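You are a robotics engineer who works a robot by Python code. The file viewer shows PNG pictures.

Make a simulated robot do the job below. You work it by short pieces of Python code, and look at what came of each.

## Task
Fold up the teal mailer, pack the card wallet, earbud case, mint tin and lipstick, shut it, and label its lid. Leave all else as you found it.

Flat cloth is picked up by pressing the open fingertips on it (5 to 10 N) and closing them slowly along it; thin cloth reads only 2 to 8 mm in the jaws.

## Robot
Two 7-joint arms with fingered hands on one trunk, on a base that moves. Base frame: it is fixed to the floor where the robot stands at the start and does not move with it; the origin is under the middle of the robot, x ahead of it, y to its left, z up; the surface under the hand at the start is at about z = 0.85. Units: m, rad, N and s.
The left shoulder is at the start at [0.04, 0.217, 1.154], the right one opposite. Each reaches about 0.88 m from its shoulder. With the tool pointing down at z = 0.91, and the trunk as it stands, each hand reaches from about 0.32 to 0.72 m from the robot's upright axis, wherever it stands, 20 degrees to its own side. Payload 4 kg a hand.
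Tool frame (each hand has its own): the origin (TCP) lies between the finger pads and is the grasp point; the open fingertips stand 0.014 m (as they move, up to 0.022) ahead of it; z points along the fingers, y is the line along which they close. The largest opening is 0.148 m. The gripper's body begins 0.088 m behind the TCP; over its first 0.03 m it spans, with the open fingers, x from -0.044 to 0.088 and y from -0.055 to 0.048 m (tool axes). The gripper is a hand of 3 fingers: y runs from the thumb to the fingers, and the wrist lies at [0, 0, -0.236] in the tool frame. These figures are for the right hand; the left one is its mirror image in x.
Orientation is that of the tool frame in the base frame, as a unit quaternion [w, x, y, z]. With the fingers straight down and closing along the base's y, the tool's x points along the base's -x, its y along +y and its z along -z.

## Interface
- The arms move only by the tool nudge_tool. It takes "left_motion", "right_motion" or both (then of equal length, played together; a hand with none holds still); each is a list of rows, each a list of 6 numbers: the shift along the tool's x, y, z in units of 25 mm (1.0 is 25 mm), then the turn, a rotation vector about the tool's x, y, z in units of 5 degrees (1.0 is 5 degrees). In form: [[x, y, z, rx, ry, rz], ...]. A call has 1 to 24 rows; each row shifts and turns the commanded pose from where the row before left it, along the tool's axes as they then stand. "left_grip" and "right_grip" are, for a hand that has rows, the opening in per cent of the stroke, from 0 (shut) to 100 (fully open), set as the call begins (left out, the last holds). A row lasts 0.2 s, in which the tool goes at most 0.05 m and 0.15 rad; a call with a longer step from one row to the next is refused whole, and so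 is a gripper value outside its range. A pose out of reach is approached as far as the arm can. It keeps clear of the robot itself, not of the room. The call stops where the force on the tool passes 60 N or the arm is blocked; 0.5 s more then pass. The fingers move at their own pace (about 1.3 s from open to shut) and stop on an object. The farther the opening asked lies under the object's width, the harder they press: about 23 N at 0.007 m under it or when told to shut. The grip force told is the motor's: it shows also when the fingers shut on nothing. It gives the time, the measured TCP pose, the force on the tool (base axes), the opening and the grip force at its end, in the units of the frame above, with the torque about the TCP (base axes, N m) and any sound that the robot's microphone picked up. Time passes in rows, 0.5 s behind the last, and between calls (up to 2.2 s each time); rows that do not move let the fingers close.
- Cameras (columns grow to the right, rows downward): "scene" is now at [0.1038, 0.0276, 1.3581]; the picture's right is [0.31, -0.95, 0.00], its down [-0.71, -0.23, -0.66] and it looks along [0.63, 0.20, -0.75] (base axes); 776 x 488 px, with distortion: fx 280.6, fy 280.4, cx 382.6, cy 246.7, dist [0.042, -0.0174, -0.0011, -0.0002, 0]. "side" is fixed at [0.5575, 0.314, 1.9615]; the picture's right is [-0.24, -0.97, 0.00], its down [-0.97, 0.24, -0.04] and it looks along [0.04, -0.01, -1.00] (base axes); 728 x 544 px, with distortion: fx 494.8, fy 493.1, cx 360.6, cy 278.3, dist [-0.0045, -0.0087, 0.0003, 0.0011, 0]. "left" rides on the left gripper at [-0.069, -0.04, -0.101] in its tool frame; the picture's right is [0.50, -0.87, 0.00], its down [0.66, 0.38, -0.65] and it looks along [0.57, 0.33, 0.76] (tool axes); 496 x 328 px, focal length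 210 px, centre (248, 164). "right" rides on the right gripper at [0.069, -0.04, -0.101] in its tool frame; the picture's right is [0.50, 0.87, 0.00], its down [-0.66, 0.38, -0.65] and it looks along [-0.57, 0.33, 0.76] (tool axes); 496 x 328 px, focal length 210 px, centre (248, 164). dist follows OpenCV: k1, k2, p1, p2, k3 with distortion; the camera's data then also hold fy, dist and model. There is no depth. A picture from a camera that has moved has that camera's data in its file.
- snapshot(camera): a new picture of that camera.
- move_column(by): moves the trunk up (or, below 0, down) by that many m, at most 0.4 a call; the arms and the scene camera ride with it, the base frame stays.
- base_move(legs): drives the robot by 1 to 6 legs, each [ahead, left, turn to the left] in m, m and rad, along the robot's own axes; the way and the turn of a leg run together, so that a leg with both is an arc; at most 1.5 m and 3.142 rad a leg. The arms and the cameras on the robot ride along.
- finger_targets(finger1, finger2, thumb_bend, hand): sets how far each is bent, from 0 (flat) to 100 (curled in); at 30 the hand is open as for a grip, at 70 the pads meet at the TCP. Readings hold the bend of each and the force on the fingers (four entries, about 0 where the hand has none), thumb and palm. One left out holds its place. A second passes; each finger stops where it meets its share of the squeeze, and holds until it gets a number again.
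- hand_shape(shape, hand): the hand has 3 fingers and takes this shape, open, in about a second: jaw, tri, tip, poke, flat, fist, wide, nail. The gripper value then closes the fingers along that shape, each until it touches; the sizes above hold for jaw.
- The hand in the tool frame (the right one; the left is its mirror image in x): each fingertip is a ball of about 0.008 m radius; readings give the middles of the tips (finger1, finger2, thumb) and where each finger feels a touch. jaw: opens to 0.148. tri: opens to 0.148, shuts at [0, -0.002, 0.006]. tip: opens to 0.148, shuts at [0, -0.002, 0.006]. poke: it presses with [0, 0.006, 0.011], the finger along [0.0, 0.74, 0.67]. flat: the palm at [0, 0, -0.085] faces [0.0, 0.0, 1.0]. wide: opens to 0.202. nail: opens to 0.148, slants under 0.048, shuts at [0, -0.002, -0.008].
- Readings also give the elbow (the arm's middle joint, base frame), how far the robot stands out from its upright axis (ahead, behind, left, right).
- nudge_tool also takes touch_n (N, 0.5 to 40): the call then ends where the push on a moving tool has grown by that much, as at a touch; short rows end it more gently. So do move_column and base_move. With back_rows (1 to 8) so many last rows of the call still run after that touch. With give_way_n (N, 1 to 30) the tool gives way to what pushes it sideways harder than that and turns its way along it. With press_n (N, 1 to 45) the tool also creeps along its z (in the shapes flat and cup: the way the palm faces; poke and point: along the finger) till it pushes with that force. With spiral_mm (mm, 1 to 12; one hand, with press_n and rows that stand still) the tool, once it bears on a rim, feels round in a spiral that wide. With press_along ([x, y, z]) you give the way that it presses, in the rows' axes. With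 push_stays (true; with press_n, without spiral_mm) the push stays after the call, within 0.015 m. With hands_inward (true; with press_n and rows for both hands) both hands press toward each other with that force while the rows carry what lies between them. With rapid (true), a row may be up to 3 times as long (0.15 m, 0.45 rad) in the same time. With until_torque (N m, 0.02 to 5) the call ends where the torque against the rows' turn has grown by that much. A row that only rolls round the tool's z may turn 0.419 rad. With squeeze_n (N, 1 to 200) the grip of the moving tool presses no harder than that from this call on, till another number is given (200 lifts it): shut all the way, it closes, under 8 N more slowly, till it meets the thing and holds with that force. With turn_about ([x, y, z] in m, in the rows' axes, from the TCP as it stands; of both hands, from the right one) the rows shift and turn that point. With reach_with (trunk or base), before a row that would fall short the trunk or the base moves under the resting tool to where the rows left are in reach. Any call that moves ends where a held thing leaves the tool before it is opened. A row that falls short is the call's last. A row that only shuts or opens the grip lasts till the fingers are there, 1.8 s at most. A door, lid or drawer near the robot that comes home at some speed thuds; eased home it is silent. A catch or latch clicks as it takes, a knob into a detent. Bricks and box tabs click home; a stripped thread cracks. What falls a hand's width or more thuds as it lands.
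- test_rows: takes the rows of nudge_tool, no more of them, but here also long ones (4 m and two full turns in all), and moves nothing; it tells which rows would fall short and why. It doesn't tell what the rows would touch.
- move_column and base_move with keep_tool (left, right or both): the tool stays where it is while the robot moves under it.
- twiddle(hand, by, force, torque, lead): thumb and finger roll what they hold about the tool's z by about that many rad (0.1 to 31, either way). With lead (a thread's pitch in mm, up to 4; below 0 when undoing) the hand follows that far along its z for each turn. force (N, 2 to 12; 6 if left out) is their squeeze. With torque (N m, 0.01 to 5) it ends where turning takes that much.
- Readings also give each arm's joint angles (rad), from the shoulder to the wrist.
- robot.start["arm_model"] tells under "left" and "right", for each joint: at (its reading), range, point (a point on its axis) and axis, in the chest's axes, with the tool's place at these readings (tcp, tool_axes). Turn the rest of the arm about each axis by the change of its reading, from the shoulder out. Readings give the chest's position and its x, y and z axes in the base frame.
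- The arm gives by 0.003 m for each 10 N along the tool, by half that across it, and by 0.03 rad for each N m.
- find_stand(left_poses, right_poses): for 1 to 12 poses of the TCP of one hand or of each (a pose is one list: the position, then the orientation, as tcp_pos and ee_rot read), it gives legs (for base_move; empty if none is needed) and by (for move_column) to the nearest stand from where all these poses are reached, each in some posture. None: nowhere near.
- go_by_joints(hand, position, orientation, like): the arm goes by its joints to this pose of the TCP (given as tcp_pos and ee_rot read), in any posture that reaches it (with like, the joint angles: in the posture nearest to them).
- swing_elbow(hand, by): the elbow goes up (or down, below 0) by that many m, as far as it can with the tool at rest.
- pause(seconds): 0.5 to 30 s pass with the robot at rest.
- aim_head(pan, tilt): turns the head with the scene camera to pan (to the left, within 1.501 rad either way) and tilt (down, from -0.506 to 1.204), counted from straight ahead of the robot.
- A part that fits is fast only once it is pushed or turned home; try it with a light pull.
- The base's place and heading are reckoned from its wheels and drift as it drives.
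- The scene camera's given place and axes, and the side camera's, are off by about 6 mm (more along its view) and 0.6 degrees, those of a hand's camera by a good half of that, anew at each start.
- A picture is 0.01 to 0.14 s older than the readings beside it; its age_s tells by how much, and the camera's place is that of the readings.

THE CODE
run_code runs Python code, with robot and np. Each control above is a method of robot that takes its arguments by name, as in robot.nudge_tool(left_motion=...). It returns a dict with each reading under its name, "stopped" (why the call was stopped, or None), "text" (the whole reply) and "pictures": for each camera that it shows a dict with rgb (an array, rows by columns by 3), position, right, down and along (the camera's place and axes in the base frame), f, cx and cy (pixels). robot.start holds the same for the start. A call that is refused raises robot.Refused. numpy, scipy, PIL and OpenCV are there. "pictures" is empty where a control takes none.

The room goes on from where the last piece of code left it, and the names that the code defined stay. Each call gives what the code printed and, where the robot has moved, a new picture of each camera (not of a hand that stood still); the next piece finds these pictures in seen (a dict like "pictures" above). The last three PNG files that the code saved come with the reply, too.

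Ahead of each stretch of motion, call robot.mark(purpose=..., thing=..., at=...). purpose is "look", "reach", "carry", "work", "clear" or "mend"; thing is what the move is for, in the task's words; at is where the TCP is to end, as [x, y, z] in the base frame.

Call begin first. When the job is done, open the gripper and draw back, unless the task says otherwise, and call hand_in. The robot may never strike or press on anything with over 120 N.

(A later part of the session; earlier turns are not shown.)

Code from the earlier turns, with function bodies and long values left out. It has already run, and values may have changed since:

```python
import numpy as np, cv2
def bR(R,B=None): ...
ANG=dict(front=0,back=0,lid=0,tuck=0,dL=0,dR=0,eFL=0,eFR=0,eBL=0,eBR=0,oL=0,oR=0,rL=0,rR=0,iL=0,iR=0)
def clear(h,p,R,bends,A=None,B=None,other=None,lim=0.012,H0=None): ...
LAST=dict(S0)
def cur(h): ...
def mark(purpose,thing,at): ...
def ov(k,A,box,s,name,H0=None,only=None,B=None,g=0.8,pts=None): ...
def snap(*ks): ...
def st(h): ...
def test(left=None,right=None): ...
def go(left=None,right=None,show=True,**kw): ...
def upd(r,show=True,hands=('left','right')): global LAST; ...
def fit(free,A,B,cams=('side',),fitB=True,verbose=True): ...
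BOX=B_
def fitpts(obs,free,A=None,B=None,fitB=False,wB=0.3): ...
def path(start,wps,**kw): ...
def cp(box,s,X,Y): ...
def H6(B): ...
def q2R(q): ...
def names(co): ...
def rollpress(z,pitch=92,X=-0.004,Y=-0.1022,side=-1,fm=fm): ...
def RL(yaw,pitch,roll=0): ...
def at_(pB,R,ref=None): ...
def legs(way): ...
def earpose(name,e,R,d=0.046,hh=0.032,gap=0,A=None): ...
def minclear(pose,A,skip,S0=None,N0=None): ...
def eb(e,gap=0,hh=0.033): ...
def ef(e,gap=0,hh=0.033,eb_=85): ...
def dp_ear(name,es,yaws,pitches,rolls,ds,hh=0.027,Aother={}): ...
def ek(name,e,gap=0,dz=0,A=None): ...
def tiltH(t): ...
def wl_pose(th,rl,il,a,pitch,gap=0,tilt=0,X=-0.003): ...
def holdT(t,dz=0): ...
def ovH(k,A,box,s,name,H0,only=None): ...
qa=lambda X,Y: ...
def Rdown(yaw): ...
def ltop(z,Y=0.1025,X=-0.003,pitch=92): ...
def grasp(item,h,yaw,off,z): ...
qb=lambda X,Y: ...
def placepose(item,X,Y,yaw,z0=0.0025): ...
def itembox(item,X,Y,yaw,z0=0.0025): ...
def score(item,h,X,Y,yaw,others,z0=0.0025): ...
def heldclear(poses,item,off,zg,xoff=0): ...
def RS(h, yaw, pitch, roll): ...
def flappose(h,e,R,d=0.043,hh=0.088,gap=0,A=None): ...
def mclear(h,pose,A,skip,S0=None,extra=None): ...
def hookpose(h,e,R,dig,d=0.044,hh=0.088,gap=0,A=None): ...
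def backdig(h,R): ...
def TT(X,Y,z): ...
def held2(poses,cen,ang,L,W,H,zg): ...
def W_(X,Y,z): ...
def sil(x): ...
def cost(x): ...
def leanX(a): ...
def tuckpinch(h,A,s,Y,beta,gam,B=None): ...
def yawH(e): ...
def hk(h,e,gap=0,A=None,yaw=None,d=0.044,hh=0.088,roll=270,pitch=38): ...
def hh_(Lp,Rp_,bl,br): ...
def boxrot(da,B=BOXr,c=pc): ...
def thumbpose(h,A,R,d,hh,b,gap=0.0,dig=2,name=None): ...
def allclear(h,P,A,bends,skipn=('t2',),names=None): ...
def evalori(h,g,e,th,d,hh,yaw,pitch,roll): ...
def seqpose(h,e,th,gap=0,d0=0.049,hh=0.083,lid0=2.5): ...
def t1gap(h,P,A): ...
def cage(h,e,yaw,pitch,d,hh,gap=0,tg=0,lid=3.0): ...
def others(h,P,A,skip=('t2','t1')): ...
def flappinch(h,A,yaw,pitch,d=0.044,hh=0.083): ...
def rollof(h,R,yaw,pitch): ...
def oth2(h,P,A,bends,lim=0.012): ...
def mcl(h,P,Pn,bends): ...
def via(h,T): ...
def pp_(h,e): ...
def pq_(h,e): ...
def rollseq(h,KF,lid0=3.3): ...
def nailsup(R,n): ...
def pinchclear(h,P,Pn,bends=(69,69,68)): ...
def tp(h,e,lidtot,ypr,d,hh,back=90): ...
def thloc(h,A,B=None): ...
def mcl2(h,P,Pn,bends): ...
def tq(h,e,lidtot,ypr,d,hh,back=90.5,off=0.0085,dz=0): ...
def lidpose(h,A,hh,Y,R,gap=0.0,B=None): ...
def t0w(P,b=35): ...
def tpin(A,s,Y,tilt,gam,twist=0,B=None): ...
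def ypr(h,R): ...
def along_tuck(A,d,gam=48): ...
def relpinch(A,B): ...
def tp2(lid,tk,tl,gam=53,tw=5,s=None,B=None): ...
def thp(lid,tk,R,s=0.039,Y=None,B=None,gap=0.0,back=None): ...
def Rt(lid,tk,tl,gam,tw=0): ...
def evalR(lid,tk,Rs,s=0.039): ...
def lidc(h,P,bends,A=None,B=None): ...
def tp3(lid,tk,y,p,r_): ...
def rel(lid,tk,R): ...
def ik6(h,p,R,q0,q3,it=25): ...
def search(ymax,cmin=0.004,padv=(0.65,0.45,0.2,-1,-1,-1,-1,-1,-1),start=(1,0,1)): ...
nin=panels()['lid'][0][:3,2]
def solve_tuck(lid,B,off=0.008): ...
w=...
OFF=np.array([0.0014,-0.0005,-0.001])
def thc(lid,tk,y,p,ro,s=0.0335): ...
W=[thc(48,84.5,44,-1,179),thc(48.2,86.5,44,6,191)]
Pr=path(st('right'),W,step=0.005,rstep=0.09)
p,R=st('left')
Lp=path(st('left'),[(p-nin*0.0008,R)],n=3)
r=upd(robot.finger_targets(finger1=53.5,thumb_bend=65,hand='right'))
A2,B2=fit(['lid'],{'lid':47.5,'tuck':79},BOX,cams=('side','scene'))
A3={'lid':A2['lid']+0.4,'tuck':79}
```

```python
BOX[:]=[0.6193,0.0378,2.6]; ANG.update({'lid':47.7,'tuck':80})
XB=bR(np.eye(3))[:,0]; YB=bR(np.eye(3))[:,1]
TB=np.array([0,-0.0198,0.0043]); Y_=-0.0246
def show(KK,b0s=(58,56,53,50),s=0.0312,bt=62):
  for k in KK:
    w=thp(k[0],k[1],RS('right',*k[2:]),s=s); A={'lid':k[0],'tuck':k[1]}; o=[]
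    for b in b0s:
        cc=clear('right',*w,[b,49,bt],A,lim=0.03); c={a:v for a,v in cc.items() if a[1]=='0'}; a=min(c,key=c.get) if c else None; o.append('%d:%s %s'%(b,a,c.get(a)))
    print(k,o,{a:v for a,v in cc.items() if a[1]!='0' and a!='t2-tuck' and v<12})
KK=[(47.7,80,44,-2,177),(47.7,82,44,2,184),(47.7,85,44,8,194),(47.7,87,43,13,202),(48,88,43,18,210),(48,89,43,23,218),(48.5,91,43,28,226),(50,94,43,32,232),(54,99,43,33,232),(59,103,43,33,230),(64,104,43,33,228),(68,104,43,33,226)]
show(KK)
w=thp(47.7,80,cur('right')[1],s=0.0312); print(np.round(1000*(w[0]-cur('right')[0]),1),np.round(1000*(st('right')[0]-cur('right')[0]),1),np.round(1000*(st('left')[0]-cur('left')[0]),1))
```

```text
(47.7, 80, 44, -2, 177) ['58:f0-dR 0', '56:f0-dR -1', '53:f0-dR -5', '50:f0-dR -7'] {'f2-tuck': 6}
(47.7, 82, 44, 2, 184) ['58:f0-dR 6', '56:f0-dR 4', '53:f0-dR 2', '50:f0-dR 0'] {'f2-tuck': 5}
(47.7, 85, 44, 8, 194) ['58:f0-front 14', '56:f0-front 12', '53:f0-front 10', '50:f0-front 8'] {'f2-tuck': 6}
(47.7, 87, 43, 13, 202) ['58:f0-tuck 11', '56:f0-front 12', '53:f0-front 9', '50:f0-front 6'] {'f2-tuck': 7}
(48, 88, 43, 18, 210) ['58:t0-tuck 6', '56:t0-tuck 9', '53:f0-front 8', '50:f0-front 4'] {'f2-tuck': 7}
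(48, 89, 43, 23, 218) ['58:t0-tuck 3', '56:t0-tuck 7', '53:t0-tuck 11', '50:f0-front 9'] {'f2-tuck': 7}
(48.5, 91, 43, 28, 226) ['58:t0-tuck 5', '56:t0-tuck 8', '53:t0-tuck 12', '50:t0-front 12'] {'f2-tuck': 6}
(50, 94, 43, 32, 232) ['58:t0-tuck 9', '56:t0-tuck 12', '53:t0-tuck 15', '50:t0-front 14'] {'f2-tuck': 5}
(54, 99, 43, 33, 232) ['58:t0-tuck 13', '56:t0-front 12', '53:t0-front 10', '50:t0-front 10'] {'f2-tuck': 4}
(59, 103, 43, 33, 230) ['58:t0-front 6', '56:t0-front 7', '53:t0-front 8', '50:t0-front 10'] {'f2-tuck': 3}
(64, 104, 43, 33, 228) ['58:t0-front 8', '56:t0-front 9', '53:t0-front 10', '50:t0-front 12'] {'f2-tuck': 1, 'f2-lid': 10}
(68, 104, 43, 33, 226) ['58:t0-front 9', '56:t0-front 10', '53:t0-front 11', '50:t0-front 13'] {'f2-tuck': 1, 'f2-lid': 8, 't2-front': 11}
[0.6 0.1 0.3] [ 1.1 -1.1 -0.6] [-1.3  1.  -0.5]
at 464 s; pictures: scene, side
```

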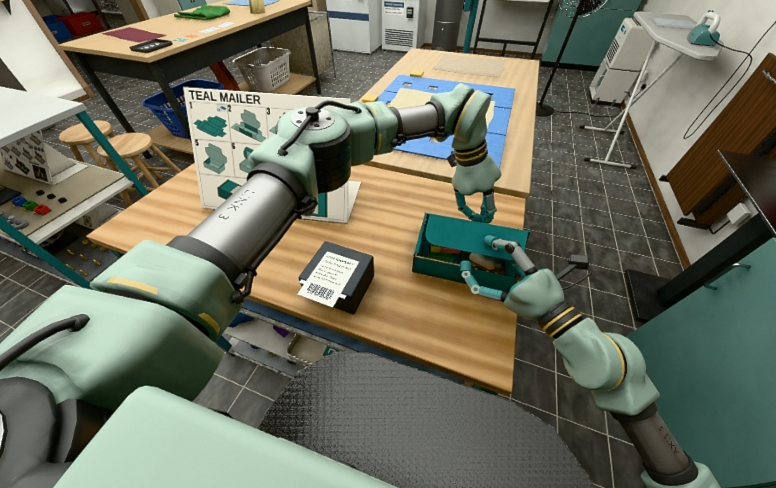

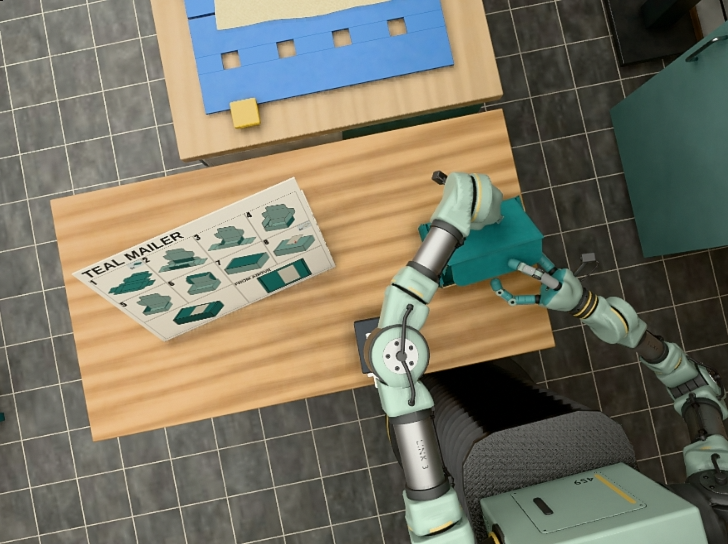

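```python
OFF=np.array([0.0010,-0.0005,-0.0008])
def thc(k,s=0.0312):
    w=thp(k[0],k[1],RS('right',*k[2:]),s=s); return (w[0]+OFF,w[1])
KA=[(47.7,82,44,2,184),(47.7,85.5,44,8,194),(47.7,88,43,13,202)]
W=[thc(k) for k in KA]
Pr=path(st('right'),W,step=0.005,rstep=0.1); print(len(Pr),test(right=Pr))
mark('work','teal mailer tuck flap',W[-1][0])
r=go(right=Pr)
if r['stopped'] and 'held thing' in r['stopped']:
    ro=ypr('right',cur('right')[1])[2]; W=[thc(k) for k in KA if k[4]>ro+3] or [W[-1]]
    Pr=path(st('right'),W,step=0.005,rstep=0.1); print('again',ro,len(Pr),test(right=Pr))
    r=go(right=Pr)
print(r['right_fingertips'],r.get('right_touch'))
snap('right','scene','side')
A2,B2=fit(['lid'],{'lid':48,'tuck':86},BOX,cams=('side','scene'))
tk,loc=solve_tuck(A2['lid']+0.4,B2); print(tk,loc)
A3={'lid':A2['lid']+0.4,'tuck':tk}
ov('right',A3,(0,0,496,328),3,'b.png',g=0.6,B=B2,only=['lid','tuck','dL','dR','front','oR'])
ov('scene',A3,(390,170,570,320),7,'a.png',B=B2,only=['lid','tuck','dL','dR','front','oR','oL','back'])
```

```text
6 True
t 465.6 stopped: stopped in row 4 (right hand): the held thing left the tool; the commanded pose is now the measured one
  ( left [0.6811, 0.0224, 0.9461] F [1.8, -1.3, 2.1] )
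  right p [0.553, 0.006, 0.9732] F [-1.3, 1.0, 2.1] T [0.0, -0.04, -0.03] gap 0.0363 bend [53.0, 49.0, 64.0] ff [0.1, 0.0, 0.0, 0.0, 3.7, 0.0] q [ 0.23  0.56 -0.48  2.18 -2.5   0.58 -0.18]
   right miss mm [ 5.  -2.4  1.1] deg [ -3.1 -20.8   1.2] elbow [0.1968, -0.3403, 0.8783]
again 184 5 True
t 467.3 stopped: None
  ( left [0.6812, 0.0224, 0.9463] F [1.6, 0.6, 0.6] )
  right p [0.5463, 0.0077, 0.9744] F [-3.5, -0.4, 3.3] T [0.0, -0.07, -0.06] gap 0.0328 bend [53.0, 49.0, 67.0] ff [0.0, 0.1, 0.0, 0.1, 2.2, 0.1] q [ 0.3   0.51 -0.41  2.27 -2.62  1.01  0.07]
   right miss mm [-1.7 -0.7  2.3] deg [ 0.  -0.4  0.1] elbow [0.2205, -0.328, 0.8794]
[[0.0344, 0.02, 0.0068], [-0.0414, 0.0246, 0.0021], [0.0008, -0.0125, 0.0061]] [None, None, [0.0046, -0.0139, 0.0146]]
box [0.6213 0.038  3.4523] {'lid': 53.6, 'tuck': 86.0}
79.6 [ 0.0242 -0.0234 -0.0105]
at 467 s; pictures: scene, right, side, b.png, a.png
```

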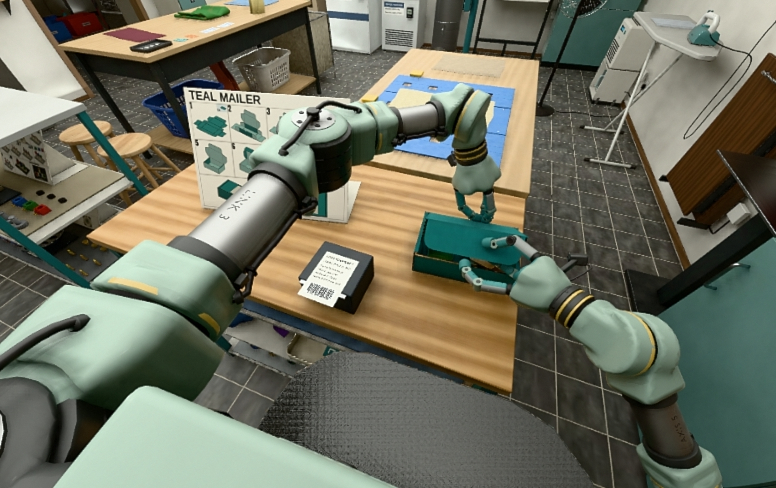

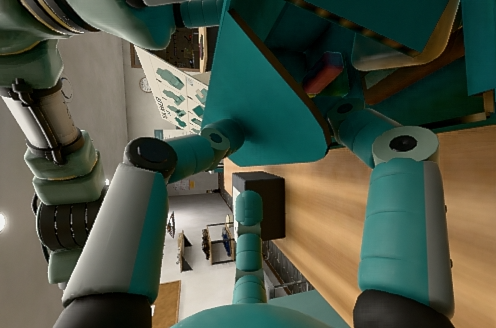

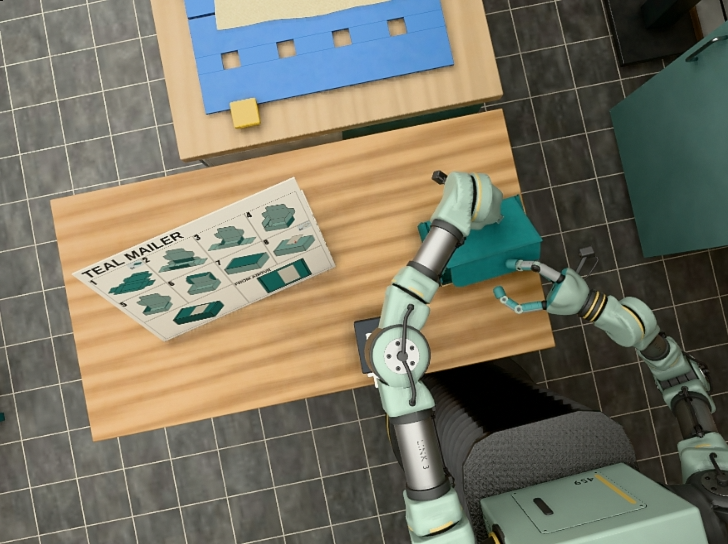

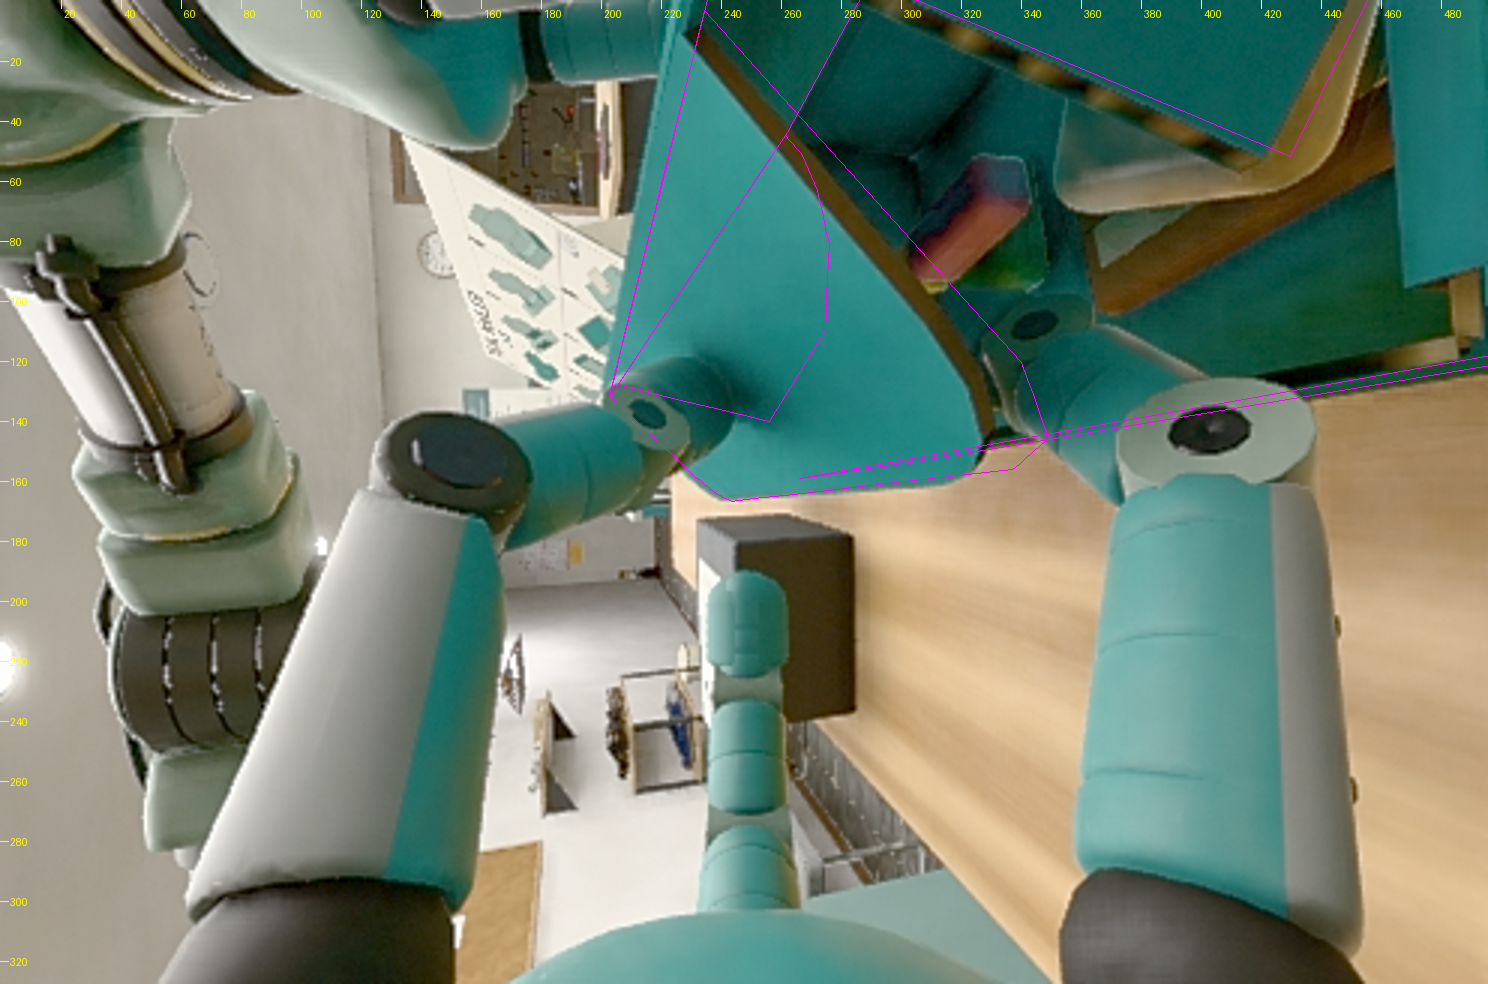

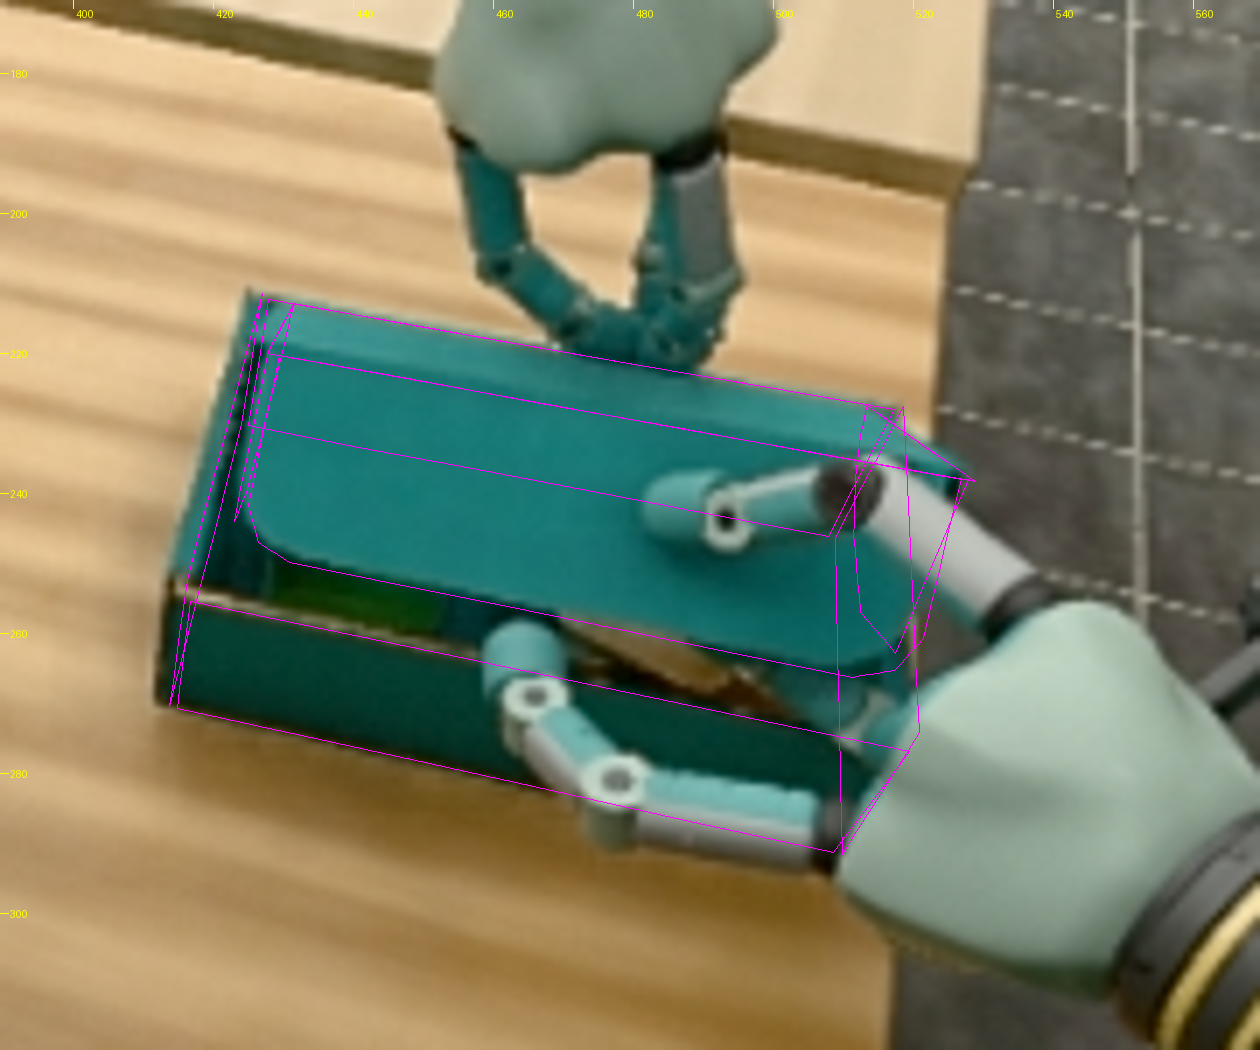

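```python
for lid0,tk0 in ((54,76),):
    A2,B2=fit(['lid'],{'lid':lid0,'tuck':tk0},BOX,cams=('side','scene'))
    tk,loc=solve_tuck(A2['lid']+0.4,B2); print(tk,loc)
A3={'lid':A2['lid']+0.5,'tuck':76}
ov('right',A3,(0,0,496,328),3,'b.png',g=0.6,B=B2,only=['lid','tuck','dL','dR','front','oR'])
ov('scene',A3,(390,170,570,320),7,'a.png',B=B2,only=['lid','tuck','dL','dR','front','oR','oL','back'])
ov('side',A3,(410,180,580,310),7,'c.png',B=B2,only=['lid','tuck','dL','dR','front','oR','oL'])
print(lidc('left',cur('left'),LAST['left_bend'],A3,B2))
```

```text
box [0.6226 0.0393 2.4084] {'lid': 50.4, 'tuck': 76.0}
84.0 [ 0.0321 -0.0258 -0.0105]
{'t0': (np.float64(1.5), 22, -15), 't1': (np.float64(1.8), 28, -25), 't2': (np.float64(9.4), 18, -24), 'f0': (np.float64(3.9), 25, -6), 'f1': (np.float64(4.5), 37, -26), 'f2': (np.float64(17.2), 20, -23), 'cam': (np.float64(99.8), 21, 67), 'palm': (np.float64(53.6), 104, 31)}
at 467 s; pictures: b.png, a.png, c.png
```

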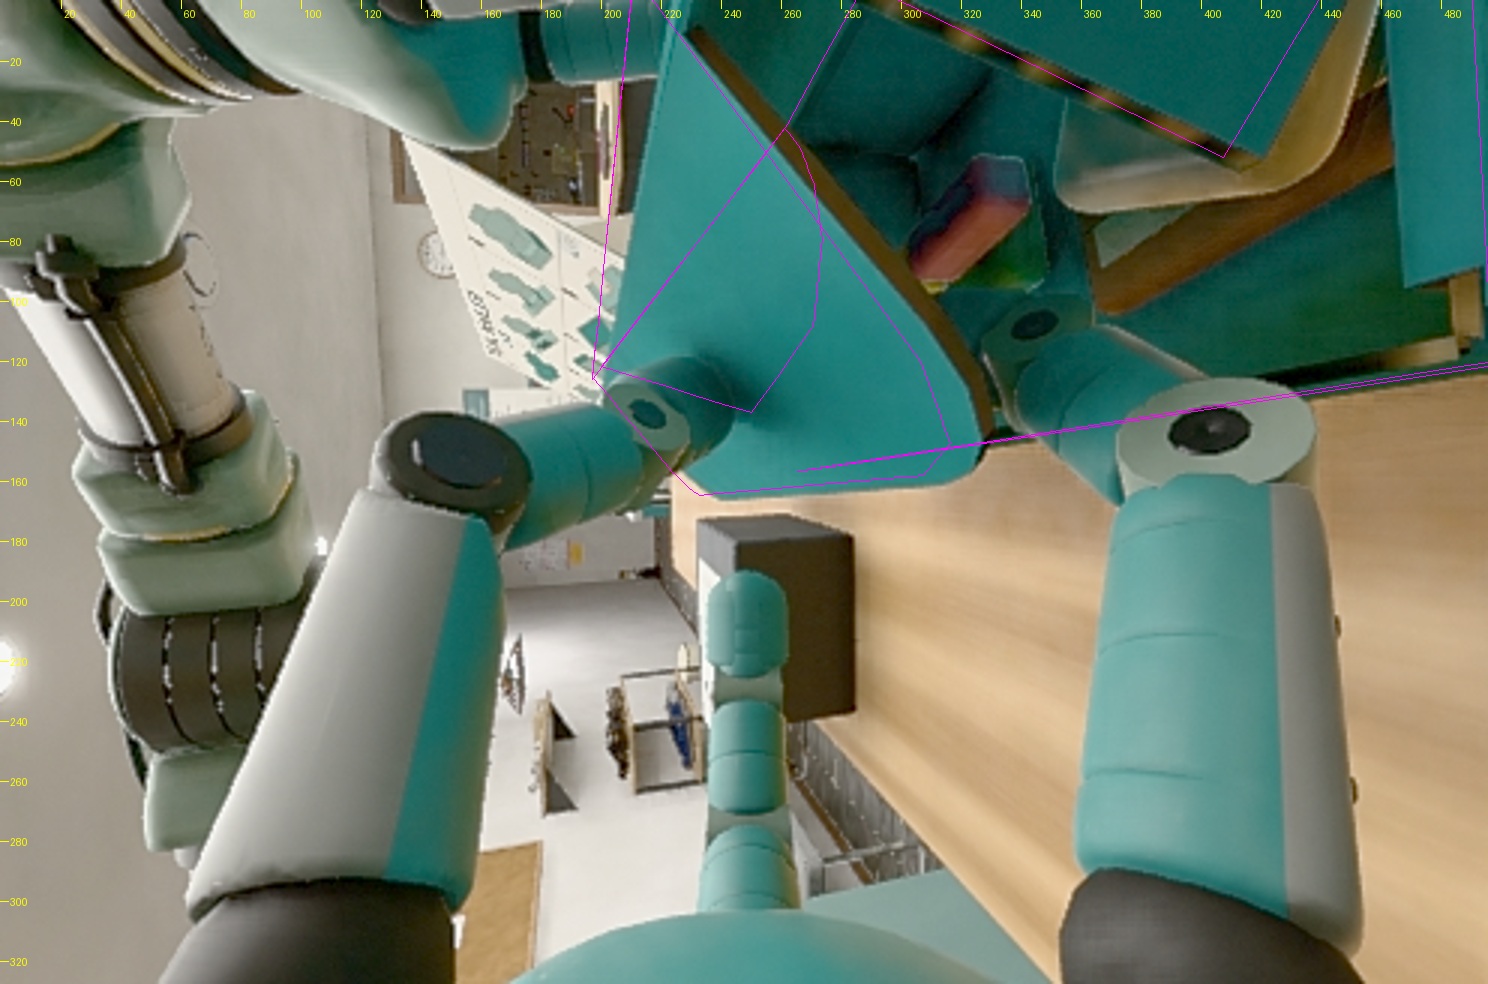

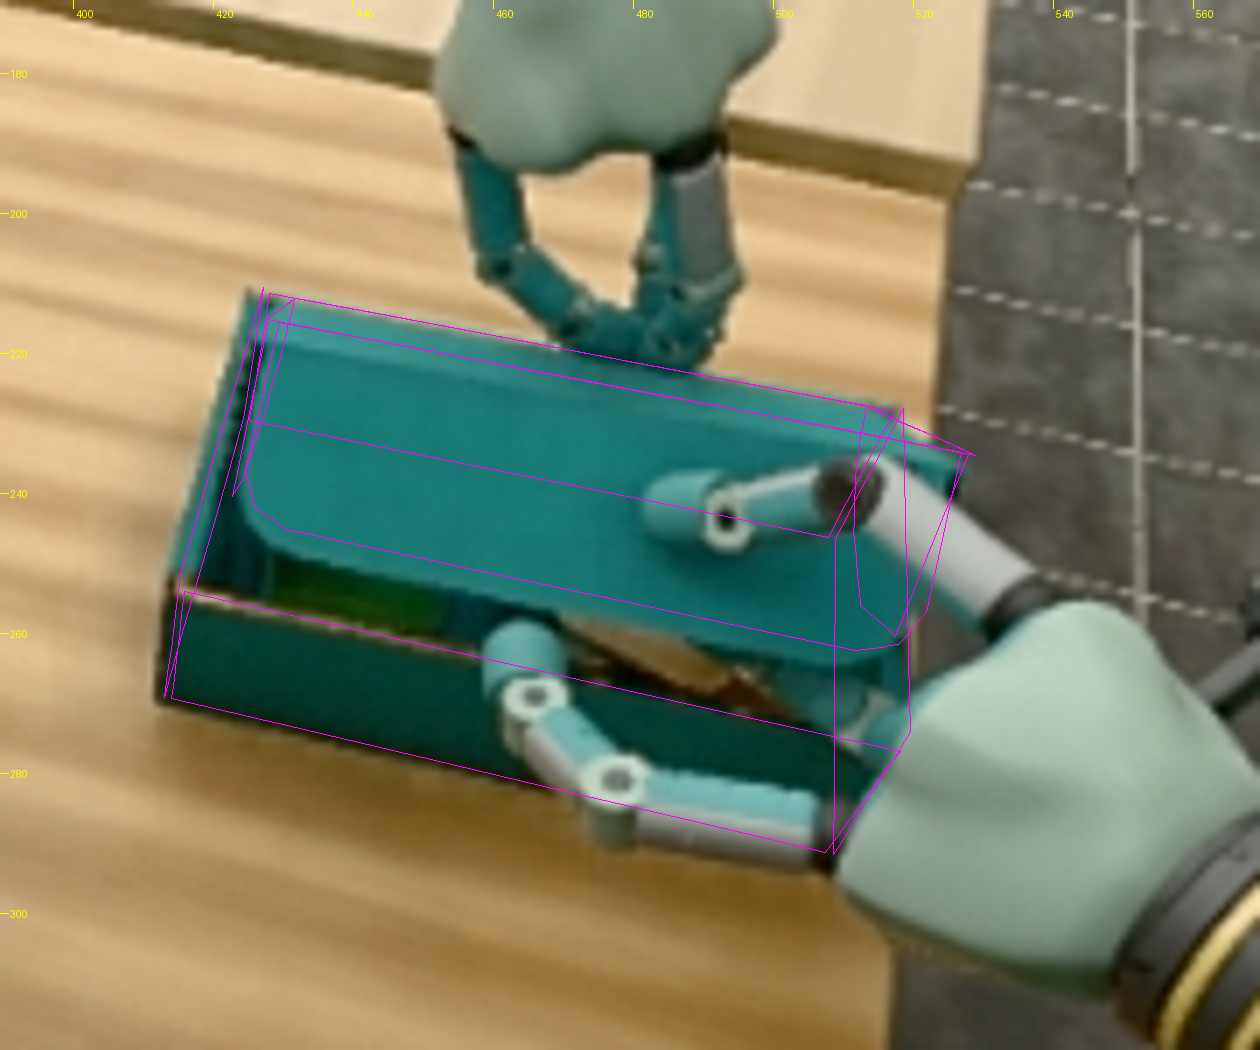

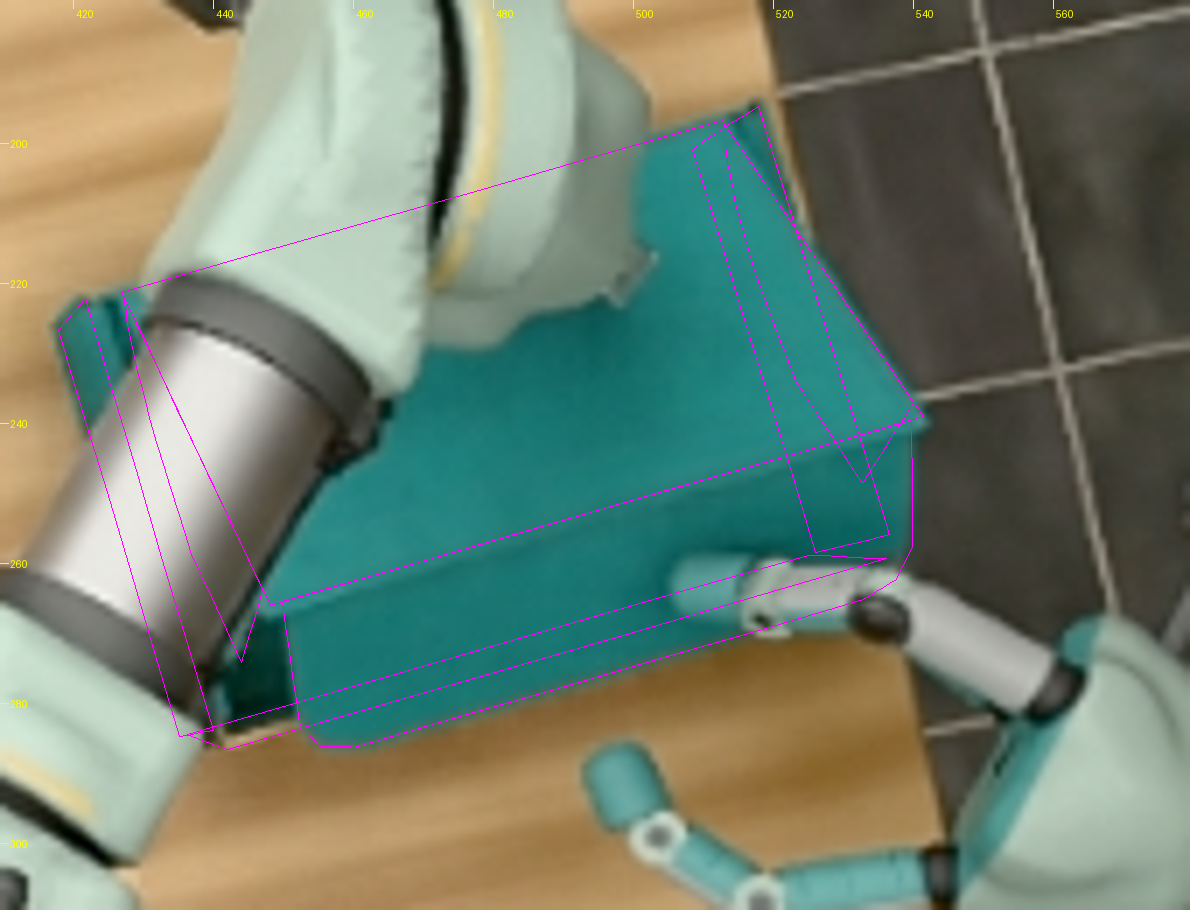

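```python
obs=[('right','dR',(0.057,0.106),(414.5,55.5)),('right','tuck',(0,-0.092),(231,10.5)),('right','tuck',(0.044,-0.092),(324.5,128)),('right','lid',(0.134,0.0955),(202,129.5)),
     ('side','lid',(0.134,-0.0955),cp((410,180,580,310),7,930,424)),('side','lid',(0.134,0.0955),cp((410,180,580,310),7,266,612)),('side','oR',(0.066,0.0685),cp((410,180,580,310),7,762,104))]
try:
    A3,B3=fitpts(obs[:6],['lid','tuck'],{'lid':52.7,'tuck':77.5},[0.6218,0.0388,2.6],fitB=True,wB=1.0)
    A3={'lid':A3['lid'],'tuck':A3['tuck']}
    print(solve_tuck(A3['lid'],B3))
    ov('right',A3,(0,0,496,328),3,'b.png',g=0.6,B=B3,only=['lid','tuck','dL','dR','front','oR'])
    ov('scene',A3,(390,170,570,320),7,'a.png',B=B3,only=['lid','tuck','dL','dR','front','oR','oL','back'])
except Exception as e: print(e)
```

```text
{'lid': np.float64(53.8), 'tuck': np.float64(75.9)} [0.6232 0.041  2.4607] res [ 1.9  1.1 -0.9 -0.3 -0.4 -0.4 -0.  -0.3 -2.2  1.1 -0.2  1.1  1.4  2.2 -0.1]
(np.float64(77.0), array([ 0.0264, -0.0275, -0.0102]))
at 467 s; pictures: b.png, a.png
```

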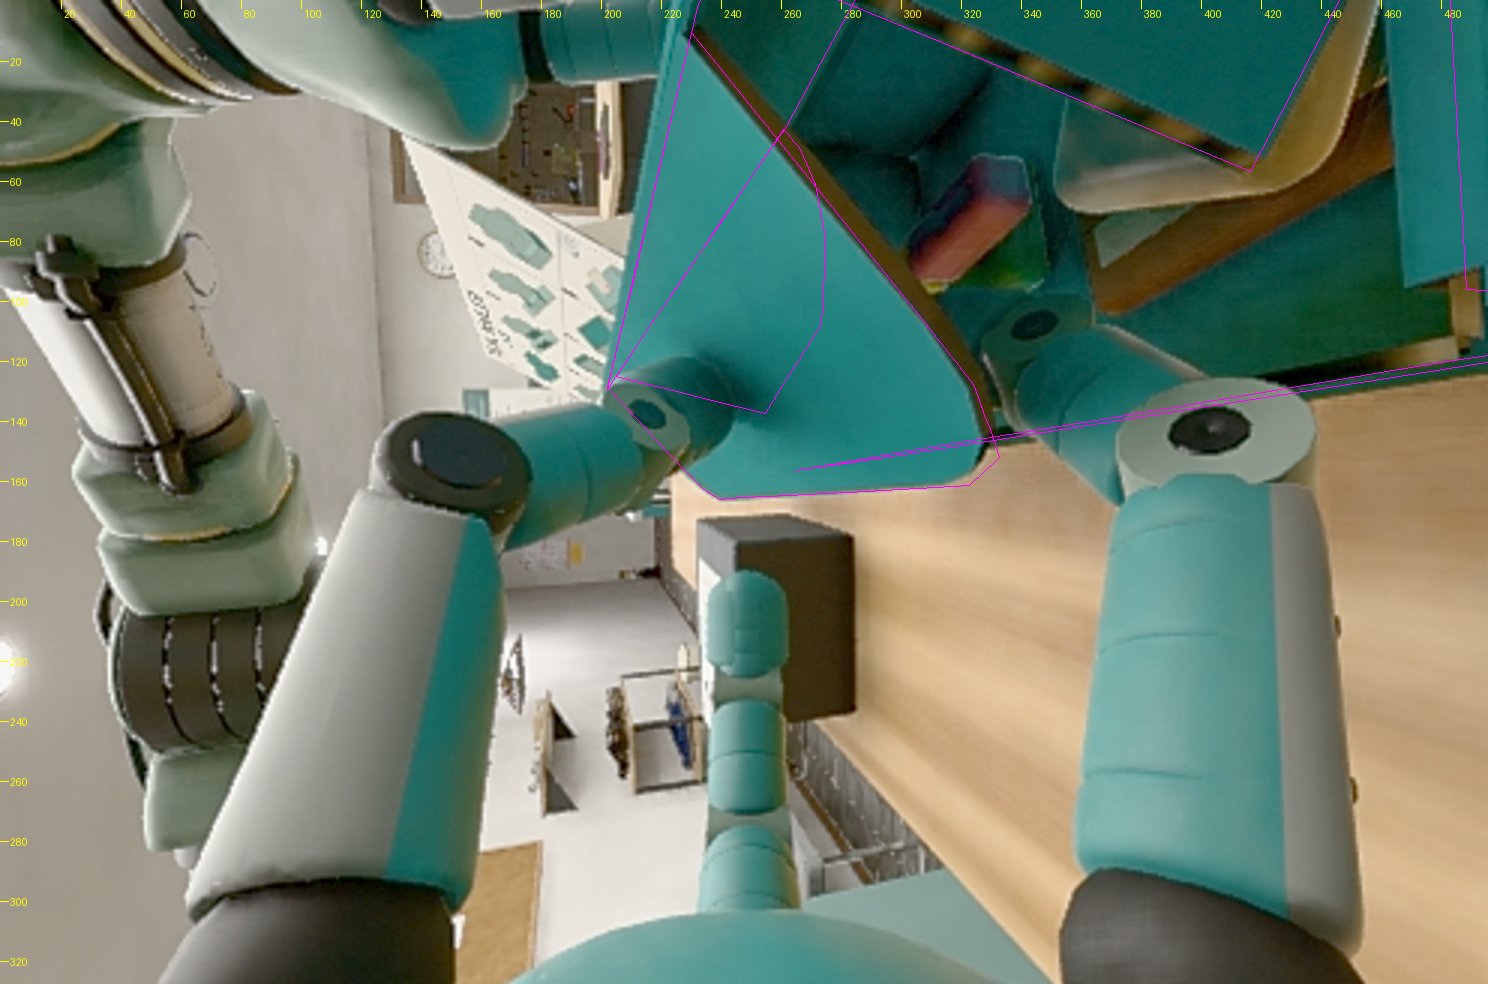

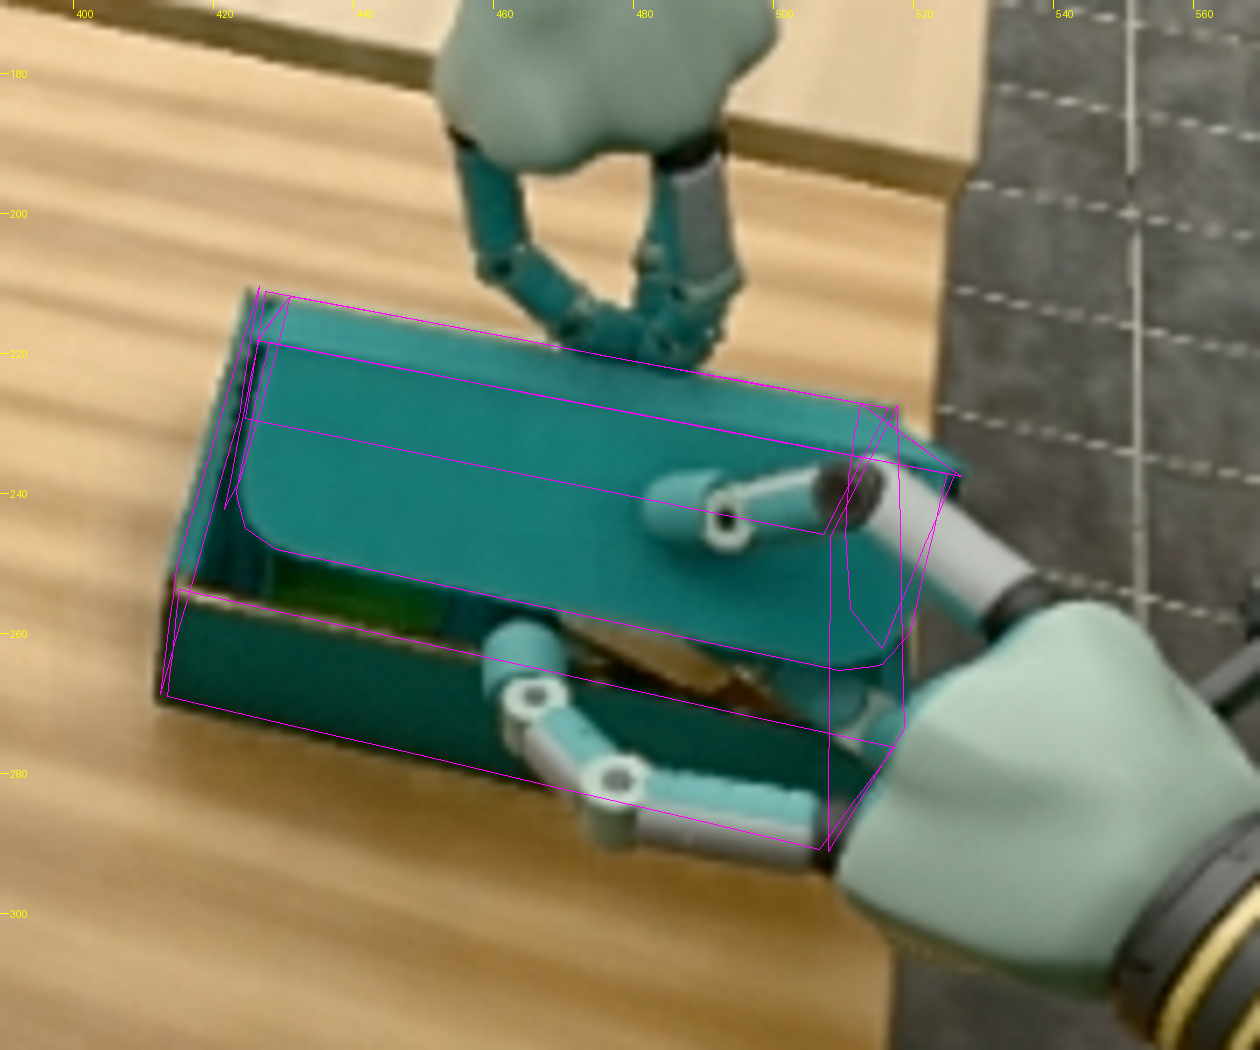

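```python
BOX[:]=[0.6228,0.040,2.5]; ANG.update({'lid':53.6,'tuck':76.8})
XB=bR(np.eye(3))[:,0]; YB=bR(np.eye(3))[:,1]
TB=np.array([0.0008,-0.0125,0.0061]); tk,loc=solve_tuck(53.6,BOX); print(tk,loc); Y_=float(loc[1])
KK=[(53.6,77,43,13,202),(53.6,79,43,18,210),(53.6,80,43,23,218),(53.6,81,43,28,226),(53.6,82,43,33,234),(53.6,84,43,37,241),(53.6,90,43,38,243),(55,97,43,38,243),(59,102,43,37,240),(64,104,43,36,236),(69,104,43,35,232)]
show(KK,b0s=(53,49,45,41,37),s=0.0255,bt=67)
print(np.round(1000*(st('right')[0]-cur('right')[0]),1),np.round(1000*(st('left')[0]-cur('left')[0]),1))
print(lidc('left',cur('left'),LAST['left_bend']))
```

```text
78.1 [ 0.0263 -0.0264 -0.0102]
(53.6, 77, 43, 13, 202) ['53:f0-tuck 9', '49:f0-front 7', '45:f0-front 5', '41:f0-front 3', '37:f0-front 1'] {'f2-tuck': 8}
(53.6, 79, 43, 18, 210) ['53:f0-tuck 6', '49:f0-front 6', '45:f0-front 3', '41:f0-front 0', '37:f0-front -4'] {'f2-tuck': 9}
(53.6, 80, 43, 23, 218) ['53:f0-tuck 3', '49:f0-tuck 9', '45:t0-front 4', '41:t0-front -2', '37:t0-front -8'] {'f2-tuck': 9}
(53.6, 81, 43, 28, 226) ['53:t0-tuck 0', '49:t0-tuck 6', '45:t0-front 8', '41:t0-front 5', '37:t0-front 3'] {'f2-tuck': 9}
(53.6, 82, 43, 33, 234) ['53:t0-tuck 1', '49:t0-tuck 7', '45:t0-tuck 13', '41:t0-front 15', '37:t0-front 15'] {'f2-tuck': 9}
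(53.6, 84, 43, 37, 241) ['53:t0-tuck 6', '49:t0-tuck 11', '45:t0-tuck 17', '41:t0-front 23', '37:t0-front 24'] {'f2-tuck': 8}
(53.6, 90, 43, 38, 243) ['53:t0-tuck 10', '49:t0-tuck 15', '45:t0-tuck 20', '41:t0-front 23', '37:t0-front 24'] {'f2-tuck': 7}
(55, 97, 43, 38, 243) ['53:t0-tuck 14', '49:t0-front 18', '45:t0-front 18', '41:t0-front 20', '37:t0-front 23'] {'f2-tuck': 6}
(59, 102, 43, 37, 240) ['53:t0-front 11', '49:t0-front 12', '45:t0-front 15', '41:t0-front 18', '37:t0-front 22'] {'f2-tuck': 4, 'f2-lid': 11}
(64, 104, 43, 36, 236) ['53:t0-front 8', '49:t0-front 12', '45:t0-front 15', '41:t0-front 18', '37:t0-front 21'] {'f2-tuck': 3, 'f2-lid': 8}
(69, 104, 43, 35, 232) ['53:t0-front 9', '49:t0-front 12', '45:t0-front 15', '41:t0-front 17', '37:t0-table 18'] {'f2-tuck': 2, 'f2-lid': 6}
[ 1.7  0.3 -2. ] [-0.6  0.6 -0.8]
{'t0': (np.float64(2.3), 21, -16), 't1': (np.float64(3.0), 28, -26), 't2': (np.float64(10.1), 17, -25), 'f0': (np.float64(4.9), 24, -7), 'f1': (np.float64(6.1), 37, -27), 'f2': (np.float64(17.9), 19, -23), 'cam': (np.float64(100.5), 15, 66), 'palm': (np.float64(58.3), 101, 30)}
at 467 s; pictures: scene, side
```

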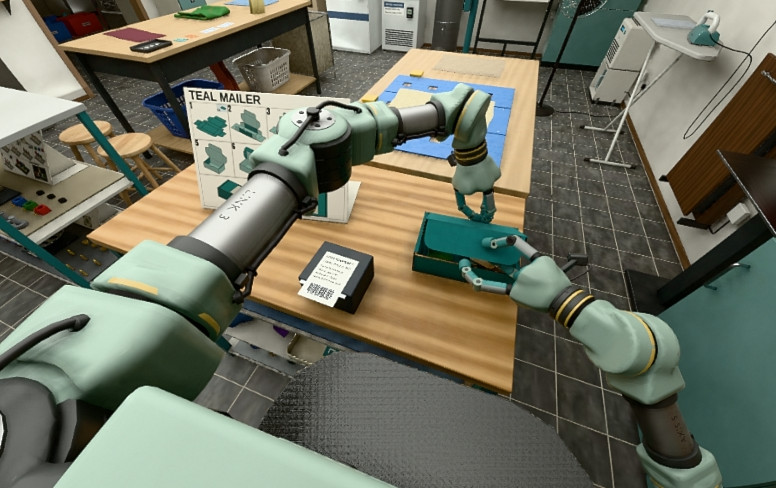

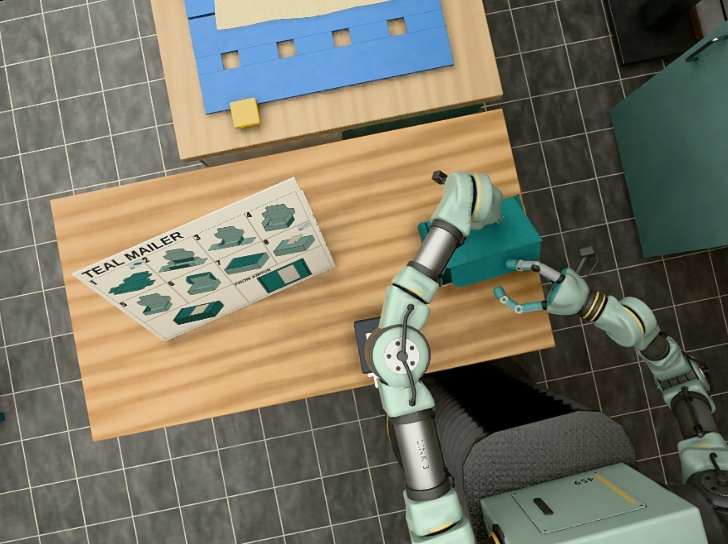

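```python
mark('work','teal mailer tuck flap',cur('right')[0])
r=upd(robot.finger_targets(finger1=48,thumb_bend=65,hand='right'))
print(r['right_fingertips'],r.get('right_touch'),r['right_finger_force'])
snap('right','scene','side')
print(solve_tuck(53.6,BOX))
ov('right',{},(0,0,496,328),3,'b.png',g=0.6,only=['lid','tuck','dL','dR','front','oR'])
```

```text
t 468.8 stopped: None
  left p [0.6812, 0.0224, 0.9462] F [0.9, -0.3, 1.3] T [-0.01, 0.0, -0.01] gap 0.0001 bend [71.0, 70.0, 70.0] ff [0.0, 0.0, 0.1, 0.0, 0.1, 0.0] q [ 1.58  0.1  -1.67  0.89 -1.64  1.46 -0.07]
  right p [0.5481, 0.0096, 0.9731] F [-2.5, 0.6, 1.8] T [-0.01, -0.06, 0.03] gap 0.0434 bend [48.0, 49.0, 64.0] ff [0.1, 0.0, 0.1, 0.1, 2.5, 0.1] q [ 0.3   0.52 -0.43  2.26 -2.62  1.    0.08]
[[0.0417, 0.0241, 0.006], [-0.0414, 0.0246, 0.0021], [-0.0005, -0.0158, 0.005]] [None, None, [0.0049, -0.0147, 0.0115]] 1.1
(np.float64(76.5), array([ 0.0237, -0.0248, -0.0101]))
at 469 s; pictures: scene, right, side, b.png
```

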